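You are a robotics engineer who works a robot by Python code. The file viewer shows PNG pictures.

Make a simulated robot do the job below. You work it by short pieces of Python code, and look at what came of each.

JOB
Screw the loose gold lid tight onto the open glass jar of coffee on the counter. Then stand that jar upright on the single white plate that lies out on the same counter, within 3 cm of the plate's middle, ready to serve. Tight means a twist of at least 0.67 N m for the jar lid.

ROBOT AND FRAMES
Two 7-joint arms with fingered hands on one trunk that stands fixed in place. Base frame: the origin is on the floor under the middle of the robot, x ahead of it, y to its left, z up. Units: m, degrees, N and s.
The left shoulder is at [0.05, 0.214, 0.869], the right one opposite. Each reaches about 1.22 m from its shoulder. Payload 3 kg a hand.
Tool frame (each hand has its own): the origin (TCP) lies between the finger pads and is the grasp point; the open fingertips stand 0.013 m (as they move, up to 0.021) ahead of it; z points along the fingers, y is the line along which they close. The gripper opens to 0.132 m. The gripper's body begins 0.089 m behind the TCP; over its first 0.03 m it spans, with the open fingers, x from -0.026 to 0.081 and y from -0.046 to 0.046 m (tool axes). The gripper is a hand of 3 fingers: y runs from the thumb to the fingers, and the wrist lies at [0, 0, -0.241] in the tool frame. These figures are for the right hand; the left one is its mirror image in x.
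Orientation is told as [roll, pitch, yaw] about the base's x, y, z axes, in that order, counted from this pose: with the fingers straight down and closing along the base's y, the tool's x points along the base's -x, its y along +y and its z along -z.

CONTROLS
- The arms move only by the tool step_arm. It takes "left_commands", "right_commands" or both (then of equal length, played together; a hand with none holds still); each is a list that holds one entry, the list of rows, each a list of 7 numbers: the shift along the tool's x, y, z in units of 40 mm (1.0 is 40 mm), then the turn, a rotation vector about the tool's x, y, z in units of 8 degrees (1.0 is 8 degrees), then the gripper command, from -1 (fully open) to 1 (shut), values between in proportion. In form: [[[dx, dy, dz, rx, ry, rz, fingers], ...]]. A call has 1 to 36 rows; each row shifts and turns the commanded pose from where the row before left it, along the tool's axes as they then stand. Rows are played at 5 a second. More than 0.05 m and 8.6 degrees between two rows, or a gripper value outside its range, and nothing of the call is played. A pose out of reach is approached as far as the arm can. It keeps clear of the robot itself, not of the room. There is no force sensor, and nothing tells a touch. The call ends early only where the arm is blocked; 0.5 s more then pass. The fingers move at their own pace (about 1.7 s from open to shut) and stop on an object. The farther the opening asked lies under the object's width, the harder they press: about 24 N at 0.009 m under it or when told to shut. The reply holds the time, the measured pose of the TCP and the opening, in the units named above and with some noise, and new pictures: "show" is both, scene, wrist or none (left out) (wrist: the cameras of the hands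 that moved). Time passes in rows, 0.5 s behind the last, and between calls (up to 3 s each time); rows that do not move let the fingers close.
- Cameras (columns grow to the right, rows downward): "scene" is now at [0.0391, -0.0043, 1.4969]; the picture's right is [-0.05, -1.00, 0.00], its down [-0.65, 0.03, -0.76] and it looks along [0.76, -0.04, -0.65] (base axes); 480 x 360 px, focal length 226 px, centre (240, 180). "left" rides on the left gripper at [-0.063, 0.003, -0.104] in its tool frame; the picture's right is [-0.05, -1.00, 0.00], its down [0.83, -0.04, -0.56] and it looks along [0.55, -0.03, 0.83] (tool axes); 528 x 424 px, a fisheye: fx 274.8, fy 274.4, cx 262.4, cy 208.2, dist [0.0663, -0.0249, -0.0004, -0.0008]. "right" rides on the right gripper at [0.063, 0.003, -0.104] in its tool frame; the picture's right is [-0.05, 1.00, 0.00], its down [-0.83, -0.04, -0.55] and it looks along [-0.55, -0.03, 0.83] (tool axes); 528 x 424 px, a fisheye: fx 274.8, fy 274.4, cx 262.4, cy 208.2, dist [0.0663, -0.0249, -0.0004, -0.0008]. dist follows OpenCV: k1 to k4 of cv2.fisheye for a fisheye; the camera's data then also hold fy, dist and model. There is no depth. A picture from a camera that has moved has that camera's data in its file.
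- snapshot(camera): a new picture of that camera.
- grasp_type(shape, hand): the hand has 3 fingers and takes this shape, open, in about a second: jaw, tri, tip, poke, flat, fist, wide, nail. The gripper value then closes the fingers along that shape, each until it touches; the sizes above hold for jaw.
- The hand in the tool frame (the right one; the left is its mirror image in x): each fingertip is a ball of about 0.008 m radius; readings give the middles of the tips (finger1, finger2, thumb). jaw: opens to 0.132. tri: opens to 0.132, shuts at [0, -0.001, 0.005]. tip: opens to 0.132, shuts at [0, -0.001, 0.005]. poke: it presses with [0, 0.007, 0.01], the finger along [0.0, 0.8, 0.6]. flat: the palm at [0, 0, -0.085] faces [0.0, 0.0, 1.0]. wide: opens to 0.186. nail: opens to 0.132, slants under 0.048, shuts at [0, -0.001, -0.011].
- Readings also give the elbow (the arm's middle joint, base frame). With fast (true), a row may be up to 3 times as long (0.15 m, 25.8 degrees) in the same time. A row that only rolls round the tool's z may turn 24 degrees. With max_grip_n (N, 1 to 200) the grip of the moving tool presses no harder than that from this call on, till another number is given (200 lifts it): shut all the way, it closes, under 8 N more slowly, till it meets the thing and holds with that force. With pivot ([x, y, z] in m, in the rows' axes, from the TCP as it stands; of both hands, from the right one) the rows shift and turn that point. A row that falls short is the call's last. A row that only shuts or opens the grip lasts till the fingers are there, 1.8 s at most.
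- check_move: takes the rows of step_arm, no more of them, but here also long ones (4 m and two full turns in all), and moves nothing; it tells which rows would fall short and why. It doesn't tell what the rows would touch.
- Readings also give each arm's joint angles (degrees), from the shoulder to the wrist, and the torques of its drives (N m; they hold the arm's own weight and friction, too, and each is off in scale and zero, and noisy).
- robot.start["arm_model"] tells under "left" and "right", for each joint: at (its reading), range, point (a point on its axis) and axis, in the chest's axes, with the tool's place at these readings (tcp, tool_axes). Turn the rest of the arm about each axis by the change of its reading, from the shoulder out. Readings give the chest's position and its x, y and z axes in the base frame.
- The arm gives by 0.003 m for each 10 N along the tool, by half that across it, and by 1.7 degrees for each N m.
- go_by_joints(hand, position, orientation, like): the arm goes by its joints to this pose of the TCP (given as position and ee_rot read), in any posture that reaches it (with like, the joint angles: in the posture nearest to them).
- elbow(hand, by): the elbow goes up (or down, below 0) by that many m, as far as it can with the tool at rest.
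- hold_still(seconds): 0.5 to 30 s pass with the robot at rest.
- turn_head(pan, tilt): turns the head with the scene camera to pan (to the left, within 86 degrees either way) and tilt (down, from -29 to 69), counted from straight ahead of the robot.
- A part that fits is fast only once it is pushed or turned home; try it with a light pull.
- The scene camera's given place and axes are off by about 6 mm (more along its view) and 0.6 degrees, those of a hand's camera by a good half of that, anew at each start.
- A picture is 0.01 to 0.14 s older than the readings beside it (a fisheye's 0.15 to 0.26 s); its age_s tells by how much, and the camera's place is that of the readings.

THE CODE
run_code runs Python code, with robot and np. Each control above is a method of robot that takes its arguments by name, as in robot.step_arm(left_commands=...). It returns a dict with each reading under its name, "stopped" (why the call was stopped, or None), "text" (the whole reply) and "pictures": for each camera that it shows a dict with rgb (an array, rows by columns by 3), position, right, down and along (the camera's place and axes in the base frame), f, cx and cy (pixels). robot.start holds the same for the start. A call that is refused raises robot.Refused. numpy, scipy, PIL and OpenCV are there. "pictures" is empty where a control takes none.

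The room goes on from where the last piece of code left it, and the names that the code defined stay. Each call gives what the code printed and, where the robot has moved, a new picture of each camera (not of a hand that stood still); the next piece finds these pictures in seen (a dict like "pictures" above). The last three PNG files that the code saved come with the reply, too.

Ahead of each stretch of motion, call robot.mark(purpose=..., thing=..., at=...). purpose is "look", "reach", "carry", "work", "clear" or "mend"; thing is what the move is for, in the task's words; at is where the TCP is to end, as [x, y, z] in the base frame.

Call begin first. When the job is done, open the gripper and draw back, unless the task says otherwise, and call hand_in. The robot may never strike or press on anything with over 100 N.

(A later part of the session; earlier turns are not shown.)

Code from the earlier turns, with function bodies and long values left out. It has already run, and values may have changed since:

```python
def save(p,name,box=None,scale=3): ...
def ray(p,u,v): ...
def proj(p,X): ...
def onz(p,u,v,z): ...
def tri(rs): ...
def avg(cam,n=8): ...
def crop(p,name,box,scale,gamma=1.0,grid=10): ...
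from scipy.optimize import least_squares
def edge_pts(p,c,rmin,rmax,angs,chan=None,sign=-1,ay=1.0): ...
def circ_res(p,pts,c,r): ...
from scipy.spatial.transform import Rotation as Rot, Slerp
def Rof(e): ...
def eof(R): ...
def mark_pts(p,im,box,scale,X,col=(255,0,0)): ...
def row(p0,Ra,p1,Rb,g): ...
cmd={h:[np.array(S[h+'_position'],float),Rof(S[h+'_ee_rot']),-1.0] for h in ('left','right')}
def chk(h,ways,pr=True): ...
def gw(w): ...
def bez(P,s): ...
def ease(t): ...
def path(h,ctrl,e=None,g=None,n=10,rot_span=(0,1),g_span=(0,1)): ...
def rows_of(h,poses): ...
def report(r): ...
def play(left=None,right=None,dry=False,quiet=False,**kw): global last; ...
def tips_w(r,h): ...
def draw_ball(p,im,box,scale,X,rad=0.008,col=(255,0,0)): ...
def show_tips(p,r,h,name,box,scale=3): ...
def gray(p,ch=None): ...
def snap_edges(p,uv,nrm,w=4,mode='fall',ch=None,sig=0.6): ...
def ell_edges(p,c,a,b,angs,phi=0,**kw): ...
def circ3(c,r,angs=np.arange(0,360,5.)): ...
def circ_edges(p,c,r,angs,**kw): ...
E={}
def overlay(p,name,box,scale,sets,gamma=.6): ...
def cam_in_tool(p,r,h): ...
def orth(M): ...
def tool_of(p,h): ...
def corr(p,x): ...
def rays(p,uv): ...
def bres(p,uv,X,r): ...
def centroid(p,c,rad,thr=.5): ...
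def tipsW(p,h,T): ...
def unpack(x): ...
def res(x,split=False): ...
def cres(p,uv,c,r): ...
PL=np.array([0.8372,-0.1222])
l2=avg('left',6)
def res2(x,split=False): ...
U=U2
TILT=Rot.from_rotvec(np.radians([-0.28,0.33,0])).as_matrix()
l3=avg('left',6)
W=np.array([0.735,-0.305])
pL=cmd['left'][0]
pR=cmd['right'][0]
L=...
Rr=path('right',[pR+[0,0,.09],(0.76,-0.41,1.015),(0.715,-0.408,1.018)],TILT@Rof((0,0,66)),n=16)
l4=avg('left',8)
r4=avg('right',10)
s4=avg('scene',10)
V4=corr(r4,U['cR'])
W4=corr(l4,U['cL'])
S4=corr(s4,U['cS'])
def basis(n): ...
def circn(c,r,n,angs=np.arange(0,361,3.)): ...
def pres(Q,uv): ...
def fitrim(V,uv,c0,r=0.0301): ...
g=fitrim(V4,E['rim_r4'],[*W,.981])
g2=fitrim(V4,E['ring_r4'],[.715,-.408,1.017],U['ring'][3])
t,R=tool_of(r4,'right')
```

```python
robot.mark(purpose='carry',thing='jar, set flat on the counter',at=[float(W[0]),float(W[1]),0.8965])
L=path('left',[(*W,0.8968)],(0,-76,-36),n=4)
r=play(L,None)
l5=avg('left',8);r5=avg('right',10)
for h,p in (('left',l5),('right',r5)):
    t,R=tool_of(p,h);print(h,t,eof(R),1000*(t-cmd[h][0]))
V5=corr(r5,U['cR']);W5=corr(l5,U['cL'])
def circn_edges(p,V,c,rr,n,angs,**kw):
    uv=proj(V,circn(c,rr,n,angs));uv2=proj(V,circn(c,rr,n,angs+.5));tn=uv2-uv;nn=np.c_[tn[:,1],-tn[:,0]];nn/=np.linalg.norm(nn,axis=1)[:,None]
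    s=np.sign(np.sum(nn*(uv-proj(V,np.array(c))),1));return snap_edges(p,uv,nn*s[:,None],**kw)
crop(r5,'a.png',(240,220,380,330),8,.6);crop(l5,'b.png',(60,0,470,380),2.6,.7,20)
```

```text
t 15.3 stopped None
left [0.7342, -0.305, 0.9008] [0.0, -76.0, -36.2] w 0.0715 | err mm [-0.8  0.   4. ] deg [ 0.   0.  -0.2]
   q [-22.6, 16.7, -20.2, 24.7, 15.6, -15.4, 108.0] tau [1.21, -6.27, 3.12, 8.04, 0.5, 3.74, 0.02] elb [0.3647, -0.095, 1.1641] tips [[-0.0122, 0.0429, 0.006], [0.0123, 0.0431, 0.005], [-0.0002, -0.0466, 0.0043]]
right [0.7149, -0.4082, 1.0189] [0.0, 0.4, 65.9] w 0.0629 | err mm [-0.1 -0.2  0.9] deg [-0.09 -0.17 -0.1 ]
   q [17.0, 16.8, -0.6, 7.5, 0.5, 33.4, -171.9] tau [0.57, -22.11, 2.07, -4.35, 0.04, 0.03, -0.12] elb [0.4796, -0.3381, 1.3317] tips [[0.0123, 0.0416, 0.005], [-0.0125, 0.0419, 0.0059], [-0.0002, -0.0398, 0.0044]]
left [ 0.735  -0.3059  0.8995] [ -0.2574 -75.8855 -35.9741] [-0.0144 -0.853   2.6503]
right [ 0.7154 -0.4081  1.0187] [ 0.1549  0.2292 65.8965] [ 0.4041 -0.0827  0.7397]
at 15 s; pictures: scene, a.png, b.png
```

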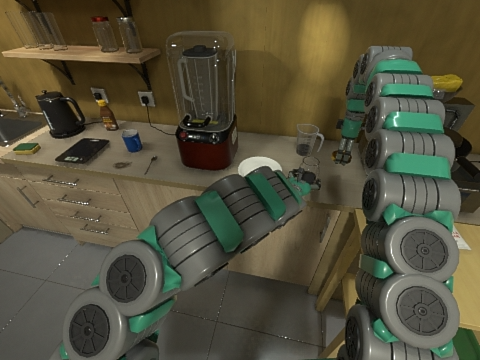

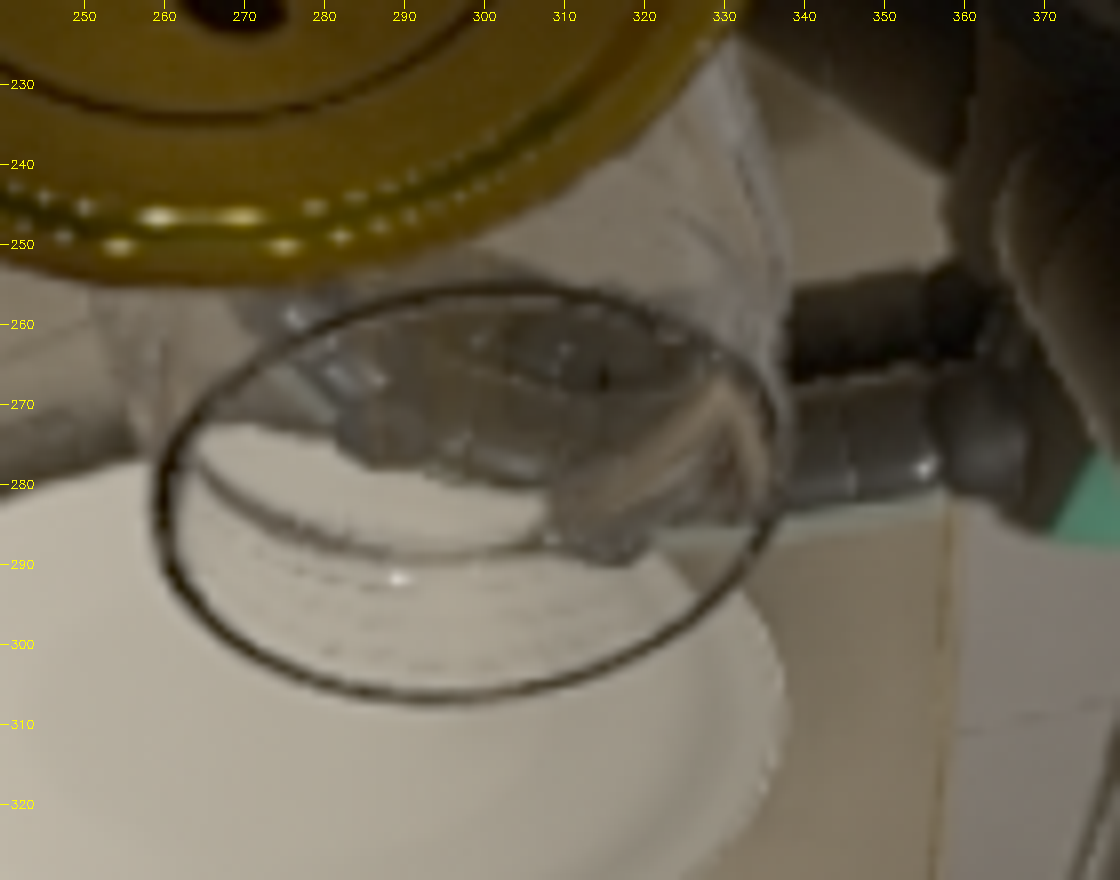

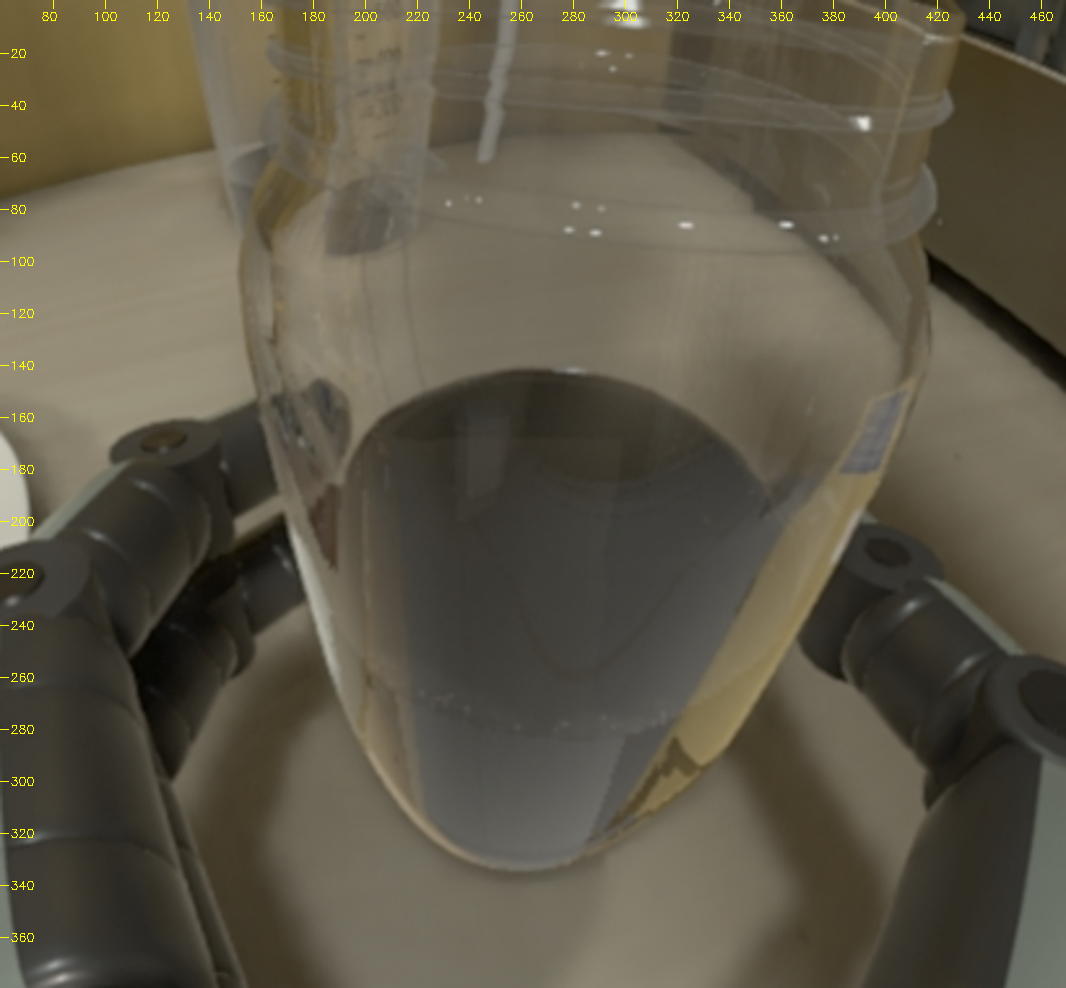

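```python
E['rim_r5']=ell_edges(r5,(298,281.3),38.5,25.3,np.r_[np.arange(0,360,8.)],phi=-0.13,w=3,mode='dark')
for rr in (.0301,.0305,.031,.0315):
    g=fitrim(V5,E['rim_r5'],[*W,.981],rr);print(rr,g.x,np.degrees(np.arctan(g.x[3:])),np.std(g.fun))
g=fitrim(V5,E['rim_r5'],[*W,.981],.031)
overlay(V5,'a.png',(240,220,380,330),8,[E['rim_r5'],proj(V5,circn(g.x[:3],.031,[*g.x[3:],1]))])
# bead ring in the left camera: before the grasp (jar upright) and now
bead2=np.array([[160,42],[163,49],[175,56],[190,61],[230,69],[270,74],[310,77],[350,78.7],[380,78.7],[400,76],[409,71],[412,64]])
crop(l2,'b.png',(140,0,440,130),4.5,.8,10);crop(l5,'c.png',(140,0,440,130),4.5,.8,10)
```

```text
0.0301 [ 0.7335 -0.3093  0.9849  0.0073 -0.0017] [ 0.4157 -0.0962] 0.3873842536513114
0.0305 [ 0.7341 -0.3072  0.983   0.0071 -0.0016] [ 0.4074 -0.094 ] 0.38735176746654953
0.031 [ 0.735  -0.3046  0.9807  0.0071 -0.0016] [ 0.4074 -0.094 ] 0.3873517665845616
0.0315 [ 0.7358 -0.302   0.9784  0.0071 -0.0016] [ 0.4074 -0.094 ] 0.38735176561725326
at 15 s; pictures: a.png, b.png, c.png
```

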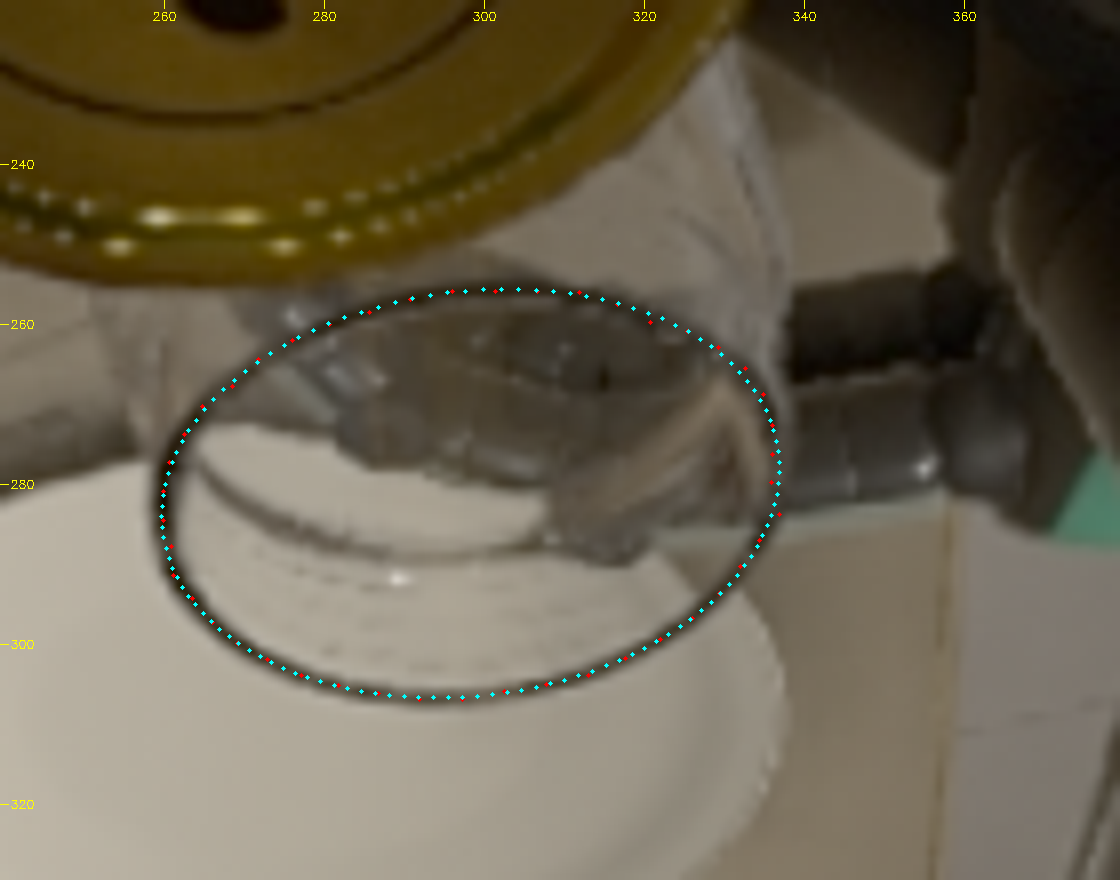

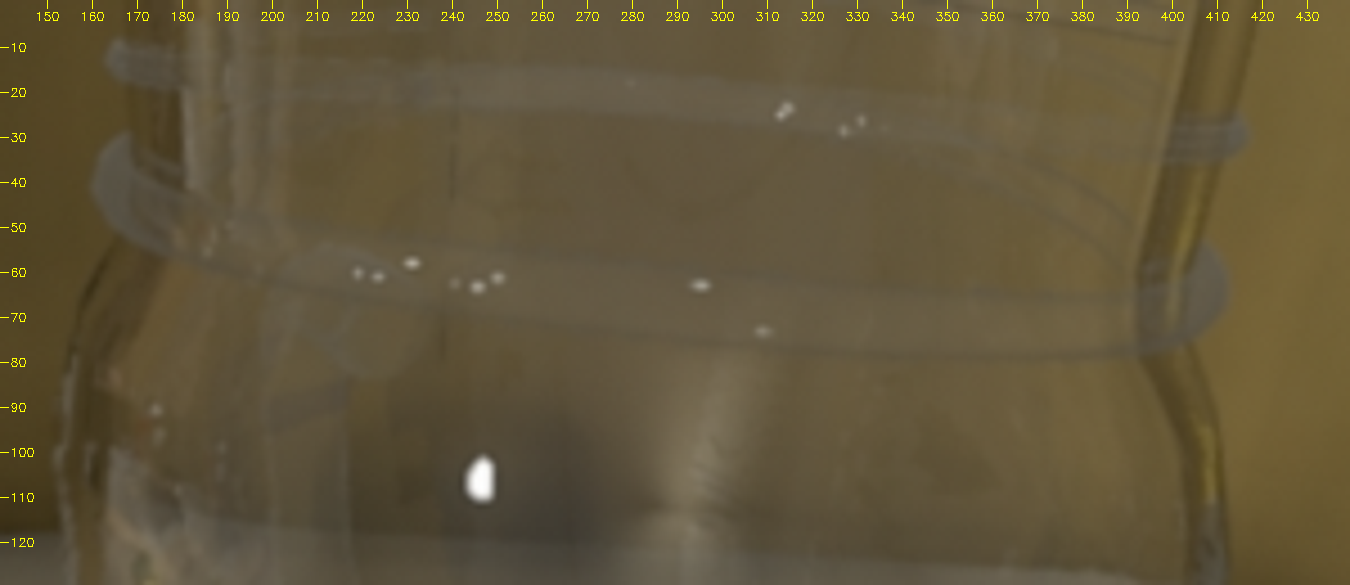

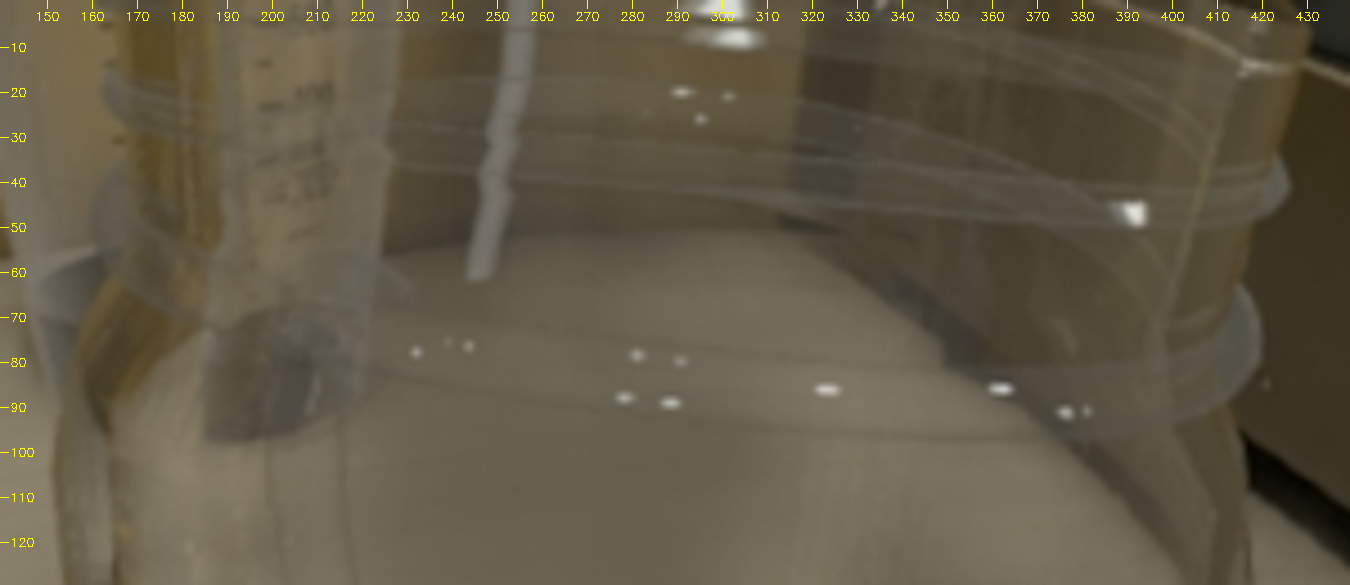

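```python
def axis_from_tangents(V,a,b):
    da,db=rays(V,[a,b]);aa=np.arctan2(da[1],da[0]);ab=np.arctan2(db[1],db[0])
    return V['position'],(aa+ab)/2,abs(aa-ab)/2,(da[2]/np.hypot(*da[:2])+db[2]/np.hypot(*db[:2]))/2
W2=corr(l2,U['cL'])
o,az,hw,sl=axis_from_tangents(W2,(160,41),(412.3,64))
J=U['cof'][:2];D=np.linalg.norm(J-o[:2]);rb=D*np.sin(hw);print('bead r',rb,'z',o[2]+sl*D*np.cos(hw),'pt',o[:2]+D*np.array([np.cos(az),np.sin(az)]),J)
o,az,hw,sl=axis_from_tangents(W5,(160,50),(419.7,75));D=rb/np.sin(hw)
print('now',o[:2]+D*np.array([np.cos(az),np.sin(az)]),'z',o[2]+sl*D*np.cos(hw))
o,az,hw,sl=axis_from_tangents(W5,(165.5,5),(429.5,6));print('neck r',D*np.sin(hw),o[:2]+D*np.array([np.cos(az),np.sin(az)]),'z',o[2]+sl*D*np.cos(hw))
g2=fitrim(V5,ell_edges(r5,(265.3,196.3),44.5,38,np.arange(0,360,12.),w=3,mode='dark'),[.715,-.408,1.017],U['ring'][3])
t,R=tool_of(r5,'right');LT=R.T@(g2.x[:3]-t);print('lid in tool',LT,R.T@basis([*g2.x[3:],1])[2])
```

```text
bead r 0.03459523269050981 z 0.965404552314554 pt [ 1.0315 -0.1508] [ 1.0314 -0.151 ]
now [ 0.7341 -0.3078] z 0.9649007837339927
neck r 0.03213682741923964 [ 0.7341 -0.3078] z 0.9784993028428162
lid in tool [0.0005 0.0019 0.0006] [ 0.0062 -0.0001 -1.    ]
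at 15 s; pictures: none, as the robot has not moved
```

```python
JC=np.array([0.7343,-0.3068]);LT=np.array([0.0005,0.0019,0.0006])
TILT=Rot.from_rotvec(np.radians([-0.13,0.1,0])).as_matrix()
OFF=np.array([-0.0004,0.0001,-0.0006])
def lidpose(ztop,yaw,c=None):
    c=JC if c is None else c
    R=TILT@Rof((0,0,yaw));return np.r_[c,ztop]-R@LT+OFF,R
pT,RT=lidpose(0.999,72)
Rr=path('right',[np.r_[pT[:2]+[-.005,-.025],1.02],np.r_[pT[:2],1.014],pT],RT,n=9)
play(None,Rr,dry=True)
robot.mark(purpose='carry',thing='gold lid onto the jar',at=[float(v) for v in pT])
r=play(None,Rr)
r6=avg('right',10);l6=avg('left',6)
t,R=tool_of(r6,'right');print(t,eof(R),1000*(t-cmd['right'][0]),'lid',t+R@LT)
V6=corr(r6,U['cR'])
overlay(V6,'a.png',(160,60,380,290),5,[proj(V6,circ3([*JC,.982],.032,np.arange(0,360,10.))),proj(V6,circ3([*JC,.965],.0346,np.arange(0,360,10.)))],.55)
crop(l6,'b.png',(100,0,480,160),3.5,.8,20)
```

```text
right_commands 9 max step 0.023772742694304818 1.0429560327852312
every row is in reach
right fingertips at the last pose, as now bent (base frame): [[0.692, -0.304, 0.995], [0.701, -0.282, 0.995], [0.773, -0.318, 0.996]]
t 17.4 stopped None
left [0.7343, -0.3048, 0.9008] [0.0, -76.0, -36.2] w 0.0715 | err mm [-0.7  0.2  4. ] deg [ 0.   0.  -0.2]
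   q [-22.6, 16.7, -20.1, 24.7, 15.6, -15.4, 108.0] tau [1.15, -7.43, 3.07, 7.66, 0.39, 3.42, 0.06] elb [0.3624, -0.0931, 1.165] tips [[-0.0122, 0.0429, 0.006], [0.0123, 0.0431, 0.005], [-0.0002, -0.0466, 0.0043]]
right [0.7368, -0.3053, 1.0002] [-0.1, -0.1, 72.0] w 0.0629 | err mm [0.9 1.5 1.2] deg [ 0.19 -0.23 -0.  ]
   q [12.3, 16.5, -3.0, 8.6, 4.0, 31.9, -169.2] tau [0.31, -21.8, 2.5, -4.49, 0.12, 0.04, -0.09] elb [0.4883, -0.2738, 1.3248] tips [[0.0123, 0.0416, 0.005], [-0.0125, 0.0419, 0.0059], [-0.0002, -0.0398, 0.0044]]
[ 0.7362 -0.3058  1.0014] [-0.14   -0.1672 71.9034] [0.346  0.9994 2.3962] lid [ 0.7342 -0.3057  1.0008]
at 17 s; pictures: scene, right, a.png, b.png
```

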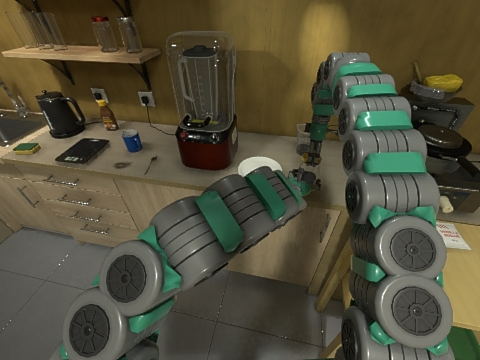

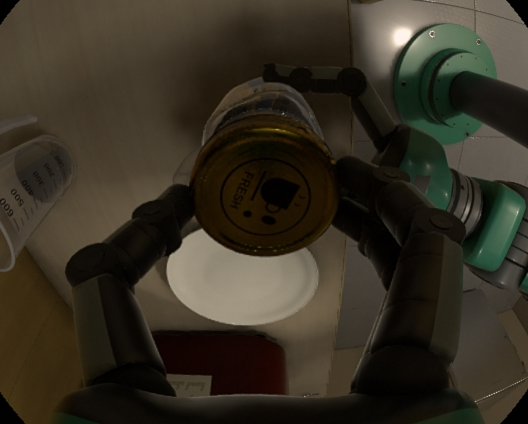

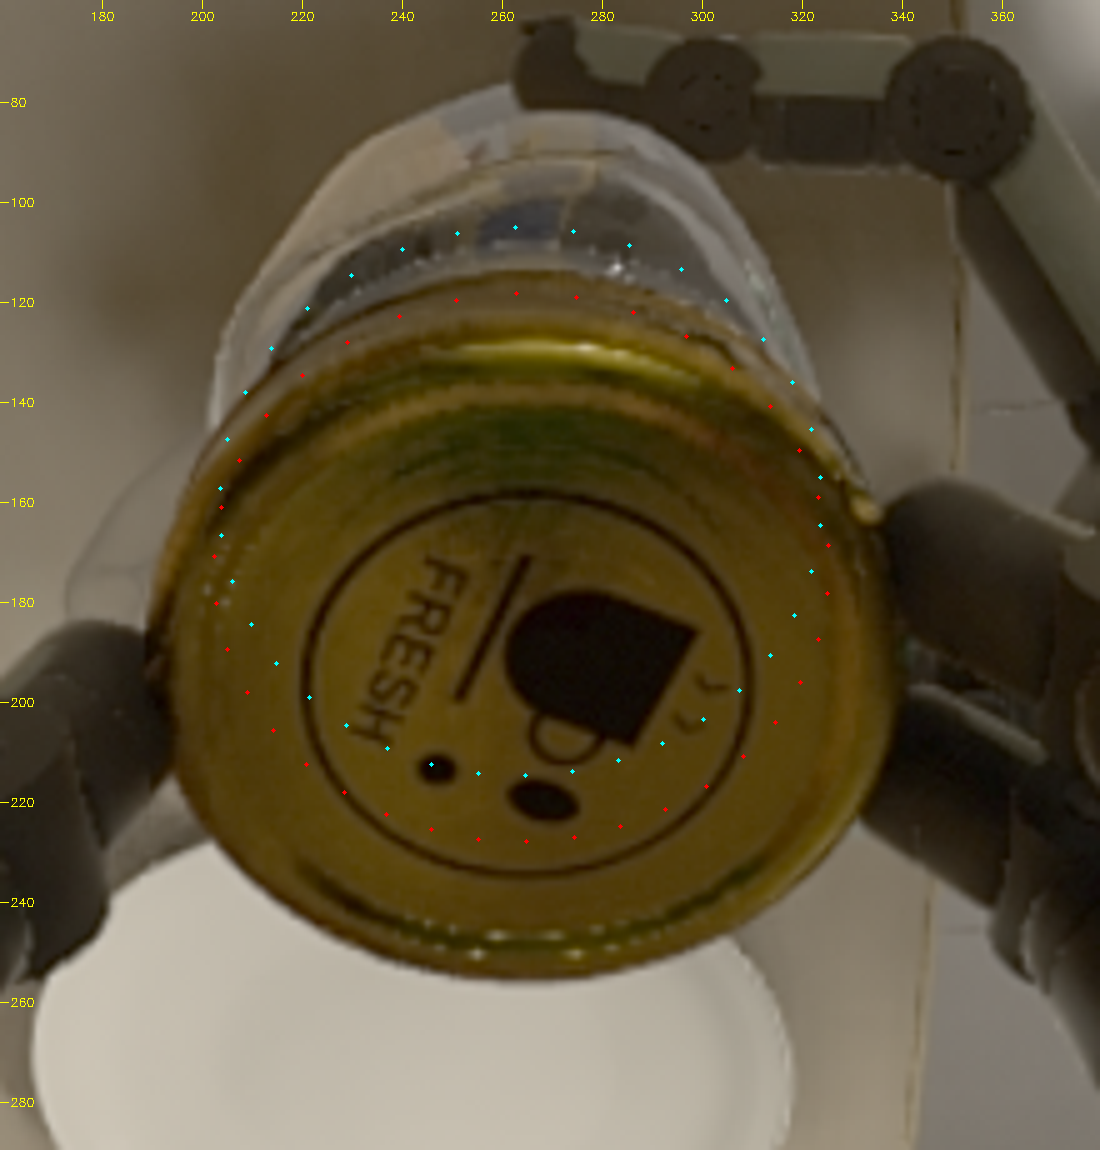

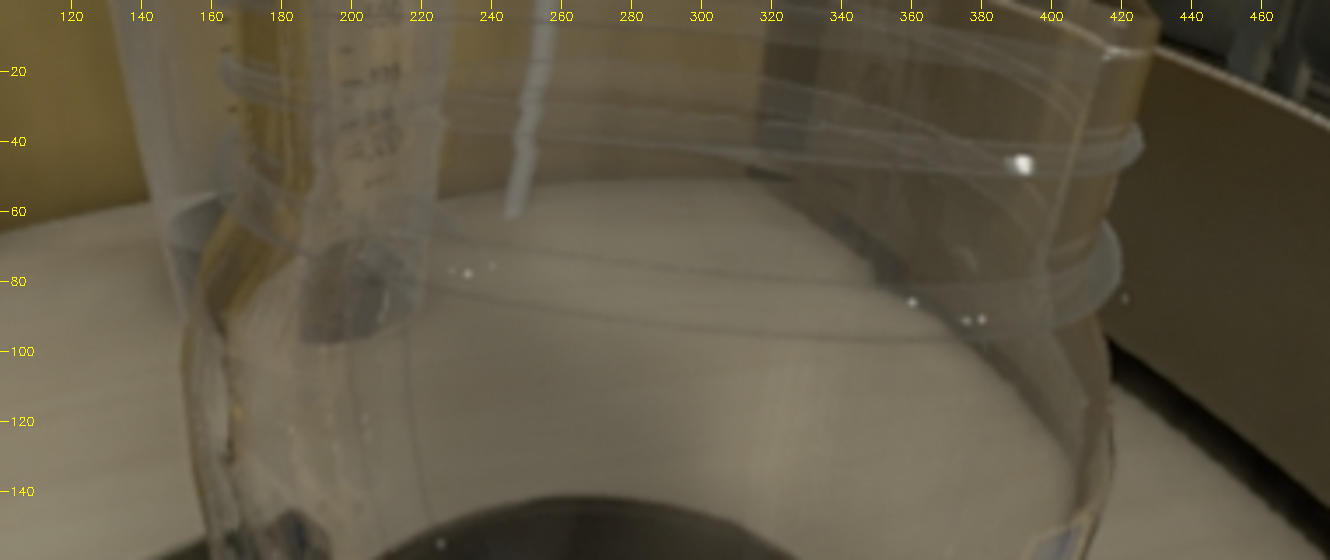

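```python
robot.mark(purpose='carry',thing='gold lid, set level on the jar',at=[float(v) for v in lidpose(0.986,72)[0]])
pT,RT=lidpose(0.991,72)
r=play(None,path('right',[pT],RT,n=3))
if r['right_joint torques'][1]<-17:
    pT,RT=lidpose(0.986,72)
    r=play(None,path('right',[pT],RT,n=3))
r7=avg('right',10);l7=avg('left',6)
t,R=tool_of(r7,'right');print(t,eof(R),1000*(t-cmd['right'][0]),'lid',t+R@LT)
V7=corr(r7,U['cR'])
overlay(V7,'a.png',(160,60,380,290),5,[proj(V7,circ3([*JC,.965],.0346,np.arange(0,360,10.)))],.55)
crop(l7,'b.png',(100,0,480,160),3.5,.8,20)
```

```text
t 18.3 stopped None
left [0.7343, -0.3048, 0.9008] [0.0, -76.0, -36.2] w 0.0715 | err mm [-0.7  0.2  4. ] deg [ 0.   0.  -0.2]
   q [-22.6, 16.7, -20.1, 24.7, 15.6, -15.4, 108.0] tau [0.82, -7.07, 3.23, 7.78, 0.45, 3.58, 0.05] elb [0.3624, -0.0931, 1.165] tips [[-0.0122, 0.0429, 0.006], [0.0123, 0.0431, 0.005], [-0.0002, -0.0466, 0.0043]]
right [0.7349, -0.306, 0.993] [-0.1, -0.1, 72.0] w 0.0629 | err mm [-1.   0.8  2. ] deg [ 0.19 -0.23 -0.  ]
   q [12.3, 16.5, -3.1, 9.0, 4.0, 31.4, -169.3] tau [0.16, -22.15, 2.33, -4.51, 0.06, 0.08, -0.05] elb [0.4921, -0.2725, 1.3228] tips [[0.0123, 0.0416, 0.005], [-0.0125, 0.0419, 0.0059], [-0.0002, -0.0398, 0.0044]]
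t 19.1 stopped None
left [0.7342, -0.3048, 0.9008] [0.1, -76.0, -36.3] w 0.0715 | err mm [-0.8  0.2  4. ] deg [ 0.02 -0.01 -0.2 ]
   q [-22.6, 16.7, -20.2, 24.7, 15.7, -15.4, 108.0] tau [1.4, -6.78, 3.66, 8.07, 0.59, 3.33, 0.04] elb [0.3608, -0.0926, 1.1664] tips [[-0.0122, 0.0429, 0.006], [0.0123, 0.0431, 0.005], [-0.0002, -0.0466, 0.0043]]
right [0.7368, -0.3051, 0.9886] [0.0, -0.1, 72.0] w 0.0629 | err mm [0.9 1.7 2.6] deg [ 0.23 -0.13 -0.  ]
   q [12.3, 16.5, -3.1, 9.2, 4.1, 31.1, -169.3] tau [1.24, -21.34, 3.51, -2.42, -0.51, -0.02, -0.04] elb [0.4904, -0.2729, 1.3215] tips [[0.0123, 0.0416, 0.005], [-0.0125, 0.0419, 0.0059], [-0.0002, -0.0398, 0.0044]]
[ 0.7359 -0.3053  0.9882] [-0.1587 -0.0712 71.9435] [0.0829 1.5394 2.191 ] lid [ 0.734  -0.3052  0.9876]
at 19 s; pictures: scene, right, a.png, b.png
```

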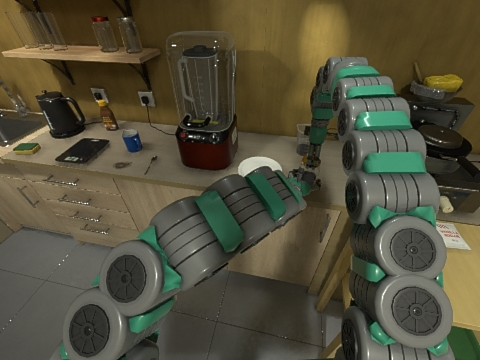

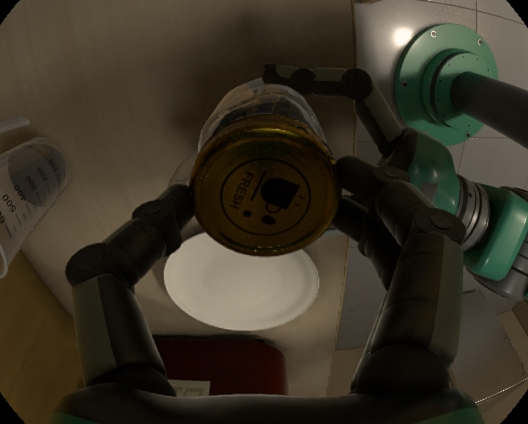

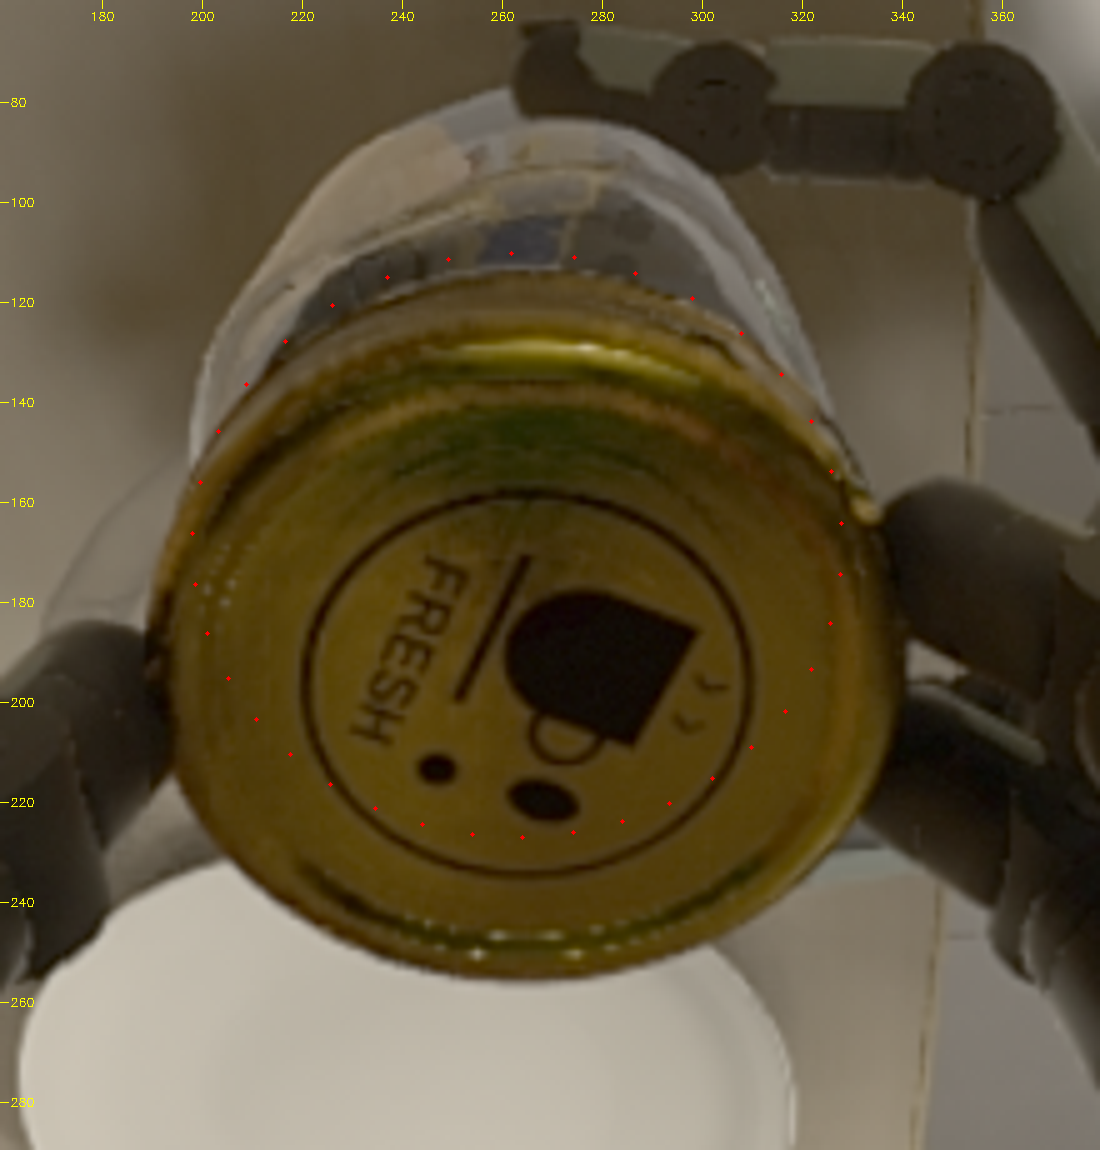

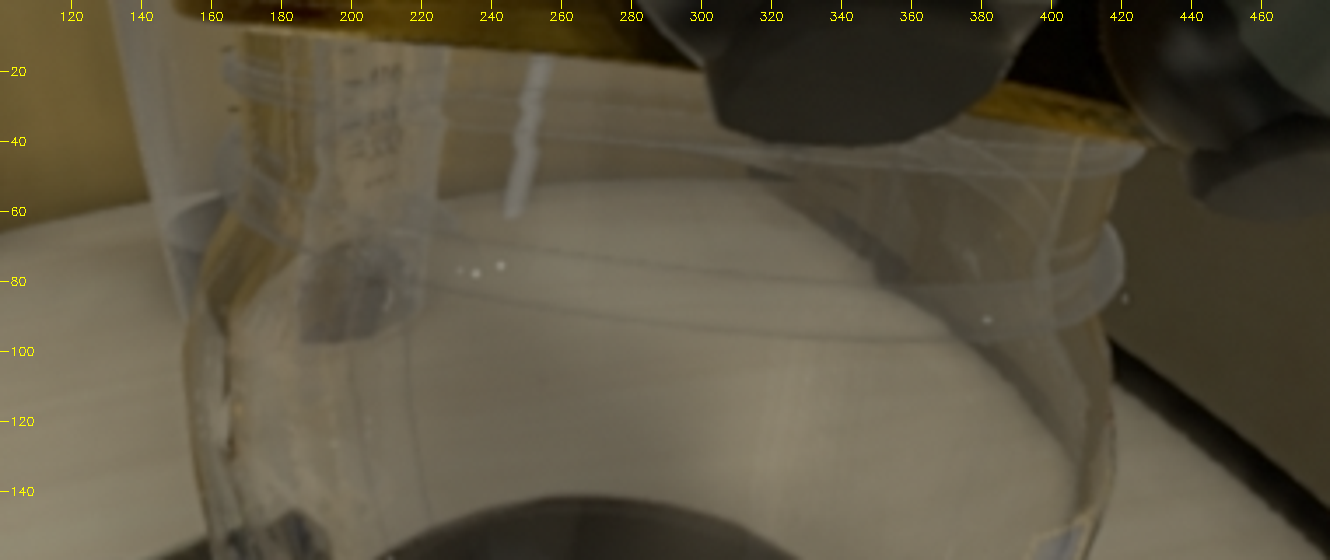

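```python
JC=np.array([0.7343,-0.3062])
pT,RT=lidpose(0.9835,72)
r=play(None,path('right',[pT],RT,n=2))
r8=avg('right',4);l8=avg('left',6)
t,R=tool_of(r8,'right');print(t,eof(R),1000*(t-cmd['right'][0]),'lid',t+R@LT)
crop(l8,'b.png',(100,0,480,160),3.5,.8,20)
```

```text
t 19.6 stopped None
left [0.7342, -0.3048, 0.9008] [0.1, -76.0, -36.3] w 0.0715 | err mm [-0.8  0.2  4. ] deg [ 0.02 -0.01 -0.2 ]
   q [-22.6, 16.7, -20.2, 24.7, 15.7, -15.4, 108.0] tau [1.02, -7.53, 2.93, 7.1, 0.31, 3.11, 0.03] elb [0.3608, -0.0926, 1.1664] tips [[-0.0122, 0.0429, 0.006], [0.0123, 0.0431, 0.005], [-0.0002, -0.0466, 0.0043]]
right [0.7369, -0.3051, 0.9881] [0.0, -0.1, 72.0] w 0.0626 | err mm [1.  1.1 4.6] deg [ 0.23 -0.13 -0.  ]
   q [12.3, 16.5, -3.1, 9.2, 4.1, 31.1, -169.2] tau [1.24, -8.32, 2.82, 3.64, -0.33, 0.42, -0.13] elb [0.4901, -0.2734, 1.3214] tips [[0.0123, 0.0416, 0.005], [-0.0125, 0.0419, 0.0059], [-0.0002, -0.0398, 0.0044]]
[ 0.736  -0.3053  0.9877] [-0.1457 -0.0538 71.913 ] [0.1821 0.9046 4.1711] lid [ 0.7341 -0.3052  0.9871]
at 20 s; pictures: scene, b.png
```

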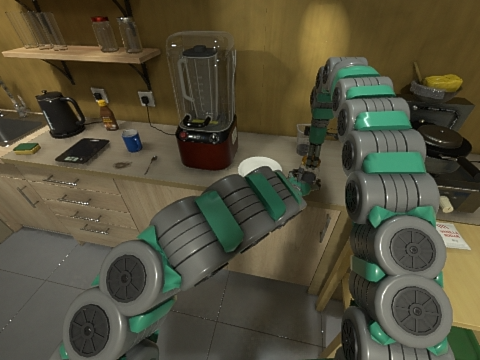

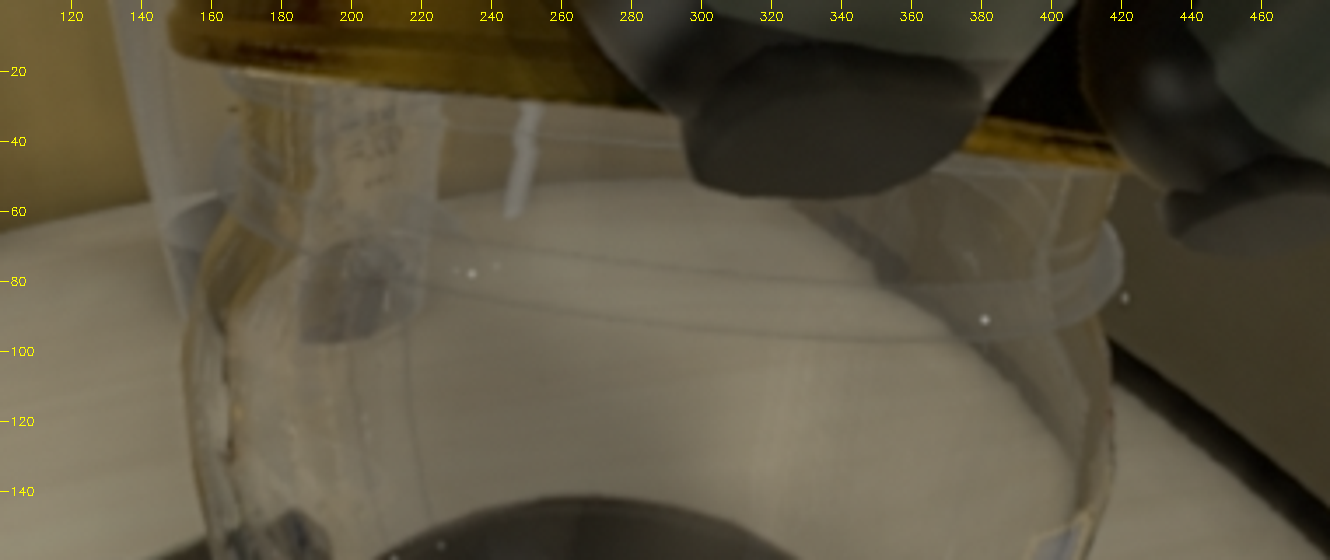

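```python
YAW=72.;ZT=0.9835
def turn(deg,dz,step=8.0,soft=True):
    global YAW,ZT
    n=int(np.ceil(abs(deg)/step))
    w=np.ones(n)
    if soft and n>=6: w=np.r_[.4,.8,np.ones(n-1),.8,.4][: n+3]
    s=np.cumsum(w)/w.sum()
    P=[(*lidpose(ZT+dz*k,YAW-deg*k),cmd['right'][2]) for k in s]
    r=play(None,P,quiet=True);YAW-=deg;ZT+=dz
    print('yaw cmd',round(YAW,1),'stopped',r['stopped'],'pos',r['right_position'],'rot',r['right_ee_rot'],'w',r['right_gripper_width'],'q',r['right_joint angles'],'\n   tauR',r['right_joint torques'],'tauL',r['left_joint torques'],'L',r['left_position'],r['left_ee_rot'],r['left_gripper_width'])
    return r
robot.mark(purpose='work',thing='screw the gold lid onto the jar',at=[0.734,-0.306,0.985])
r=turn(170,-0.0008)
r9=avg('right',4);l9=avg('left',6)
t,R=tool_of(r9,'right');print(t,eof(R),1000*(t-cmd['right'][0]),'lid',t+R@LT)
crop(l9,'b.png',(100,0,480,160),3.5,.8,20);crop(r9,'a.png',(160,60,380,290),4,.55,20)
```

```text
yaw cmd -98.0 stopped None pos [0.7314, -0.3056, 0.9843] rot [-0.3, -0.1, -98.0] w 0.0625 q [8.3, 16.3, -0.4, 9.7, 0.5, 30.8, 0.3] 
   tauR [-1.3, -15.27, 0.2, -1.33, 0.82, -1.58, -0.13] tauL [-0.78, -2.73, 0.75, 7.32, -0.2, 4.24, 0.02] L [0.7358, -0.3041, 0.8997] [-0.5, -75.9, -35.7] 0.0714
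[ 0.7313 -0.3062  0.9861] [ -0.1737  -0.1946 -97.954 ] [-0.6256  0.1744  3.4214] lid [ 0.7333 -0.3059  0.9855]
at 25 s; pictures: scene, right, b.png, a.png
```

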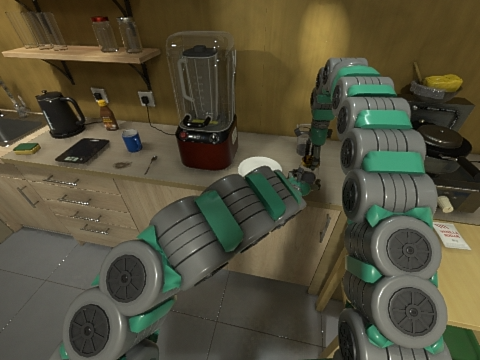

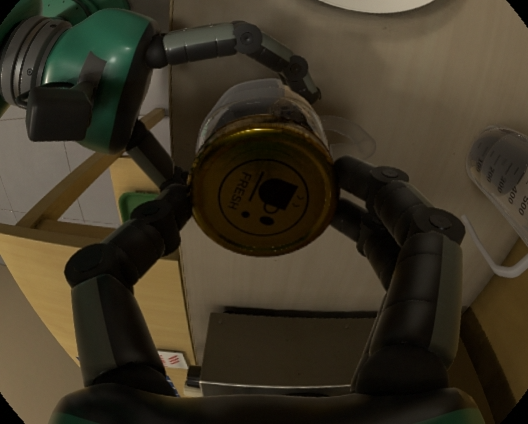

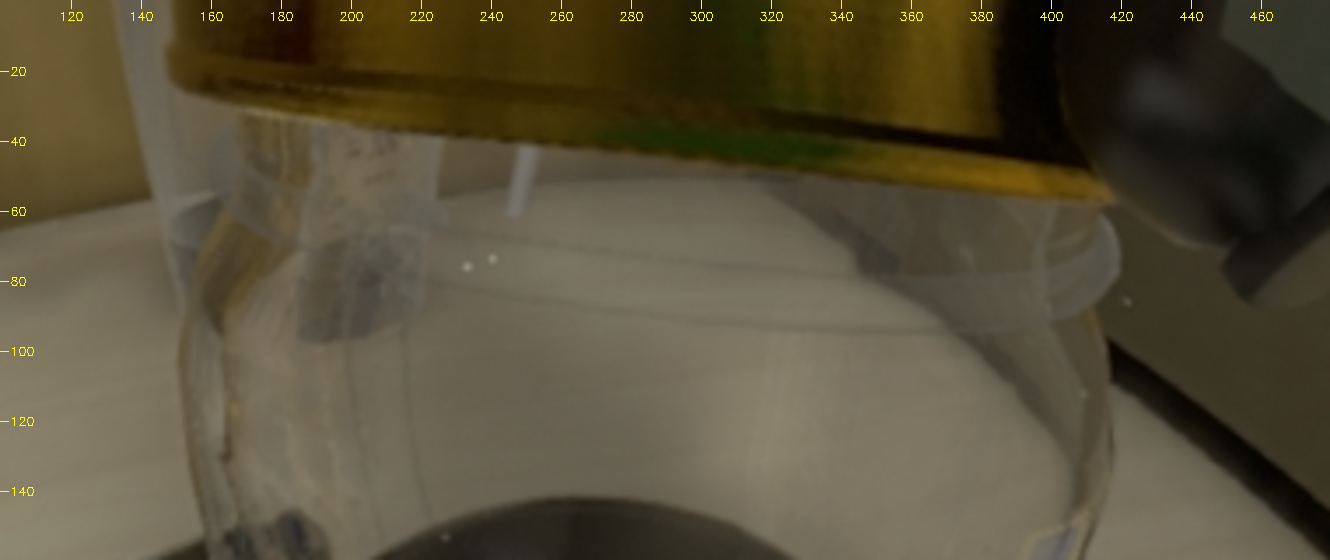

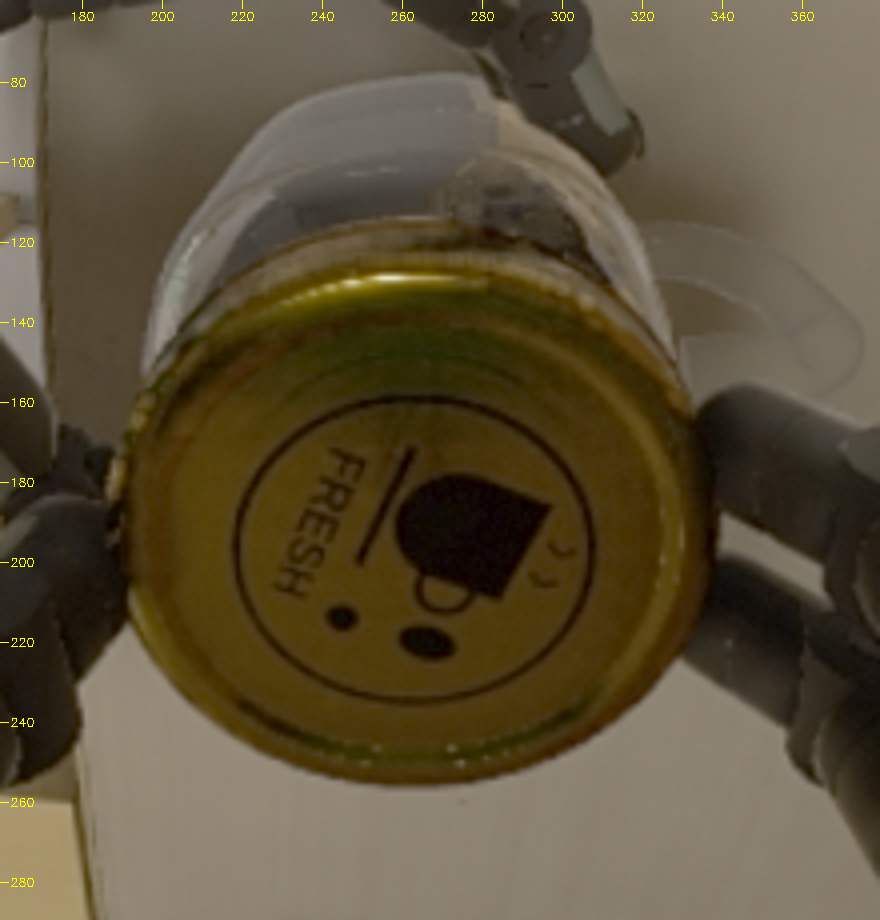

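```python
JC=JC+[-0.0003,-0.0003]
r=turn(80,-0.001)
tot=250
while r['right_joint torques'][6]<0.1 and tot<330 and not r['stopped']:
    dgr=min(28,334-tot)
    r=turn(dgr,-0.0045*dgr/360,soft=False);tot+=dgr
print(tot)
r10=avg('right',4);l10=avg('left',6)
crop(l10,'b.png',(100,0,480,360),3,.8,20);crop(r10,'a.png',(160,60,380,290),4,.55,20)
```

```text
yaw cmd -178.0 stopped None pos [0.732, -0.3031, 0.9834] rot [0.0, -0.2, -177.3] w 0.0628 q [6.6, 16.3, 0.6, 9.8, -0.8, 30.7, 79.8] 
   tauR [0.39, -19.86, 1.74, -2.74, 0.11, -3.77, 0.27] tauL [-1.92, -1.97, -0.2, 7.06, -0.38, 4.46, 0.13] L [0.7363, -0.3043, 0.8997] [-0.1, -75.9, -36.3] 0.0715
250
at 28 s; pictures: scene, right, b.png, a.png
```

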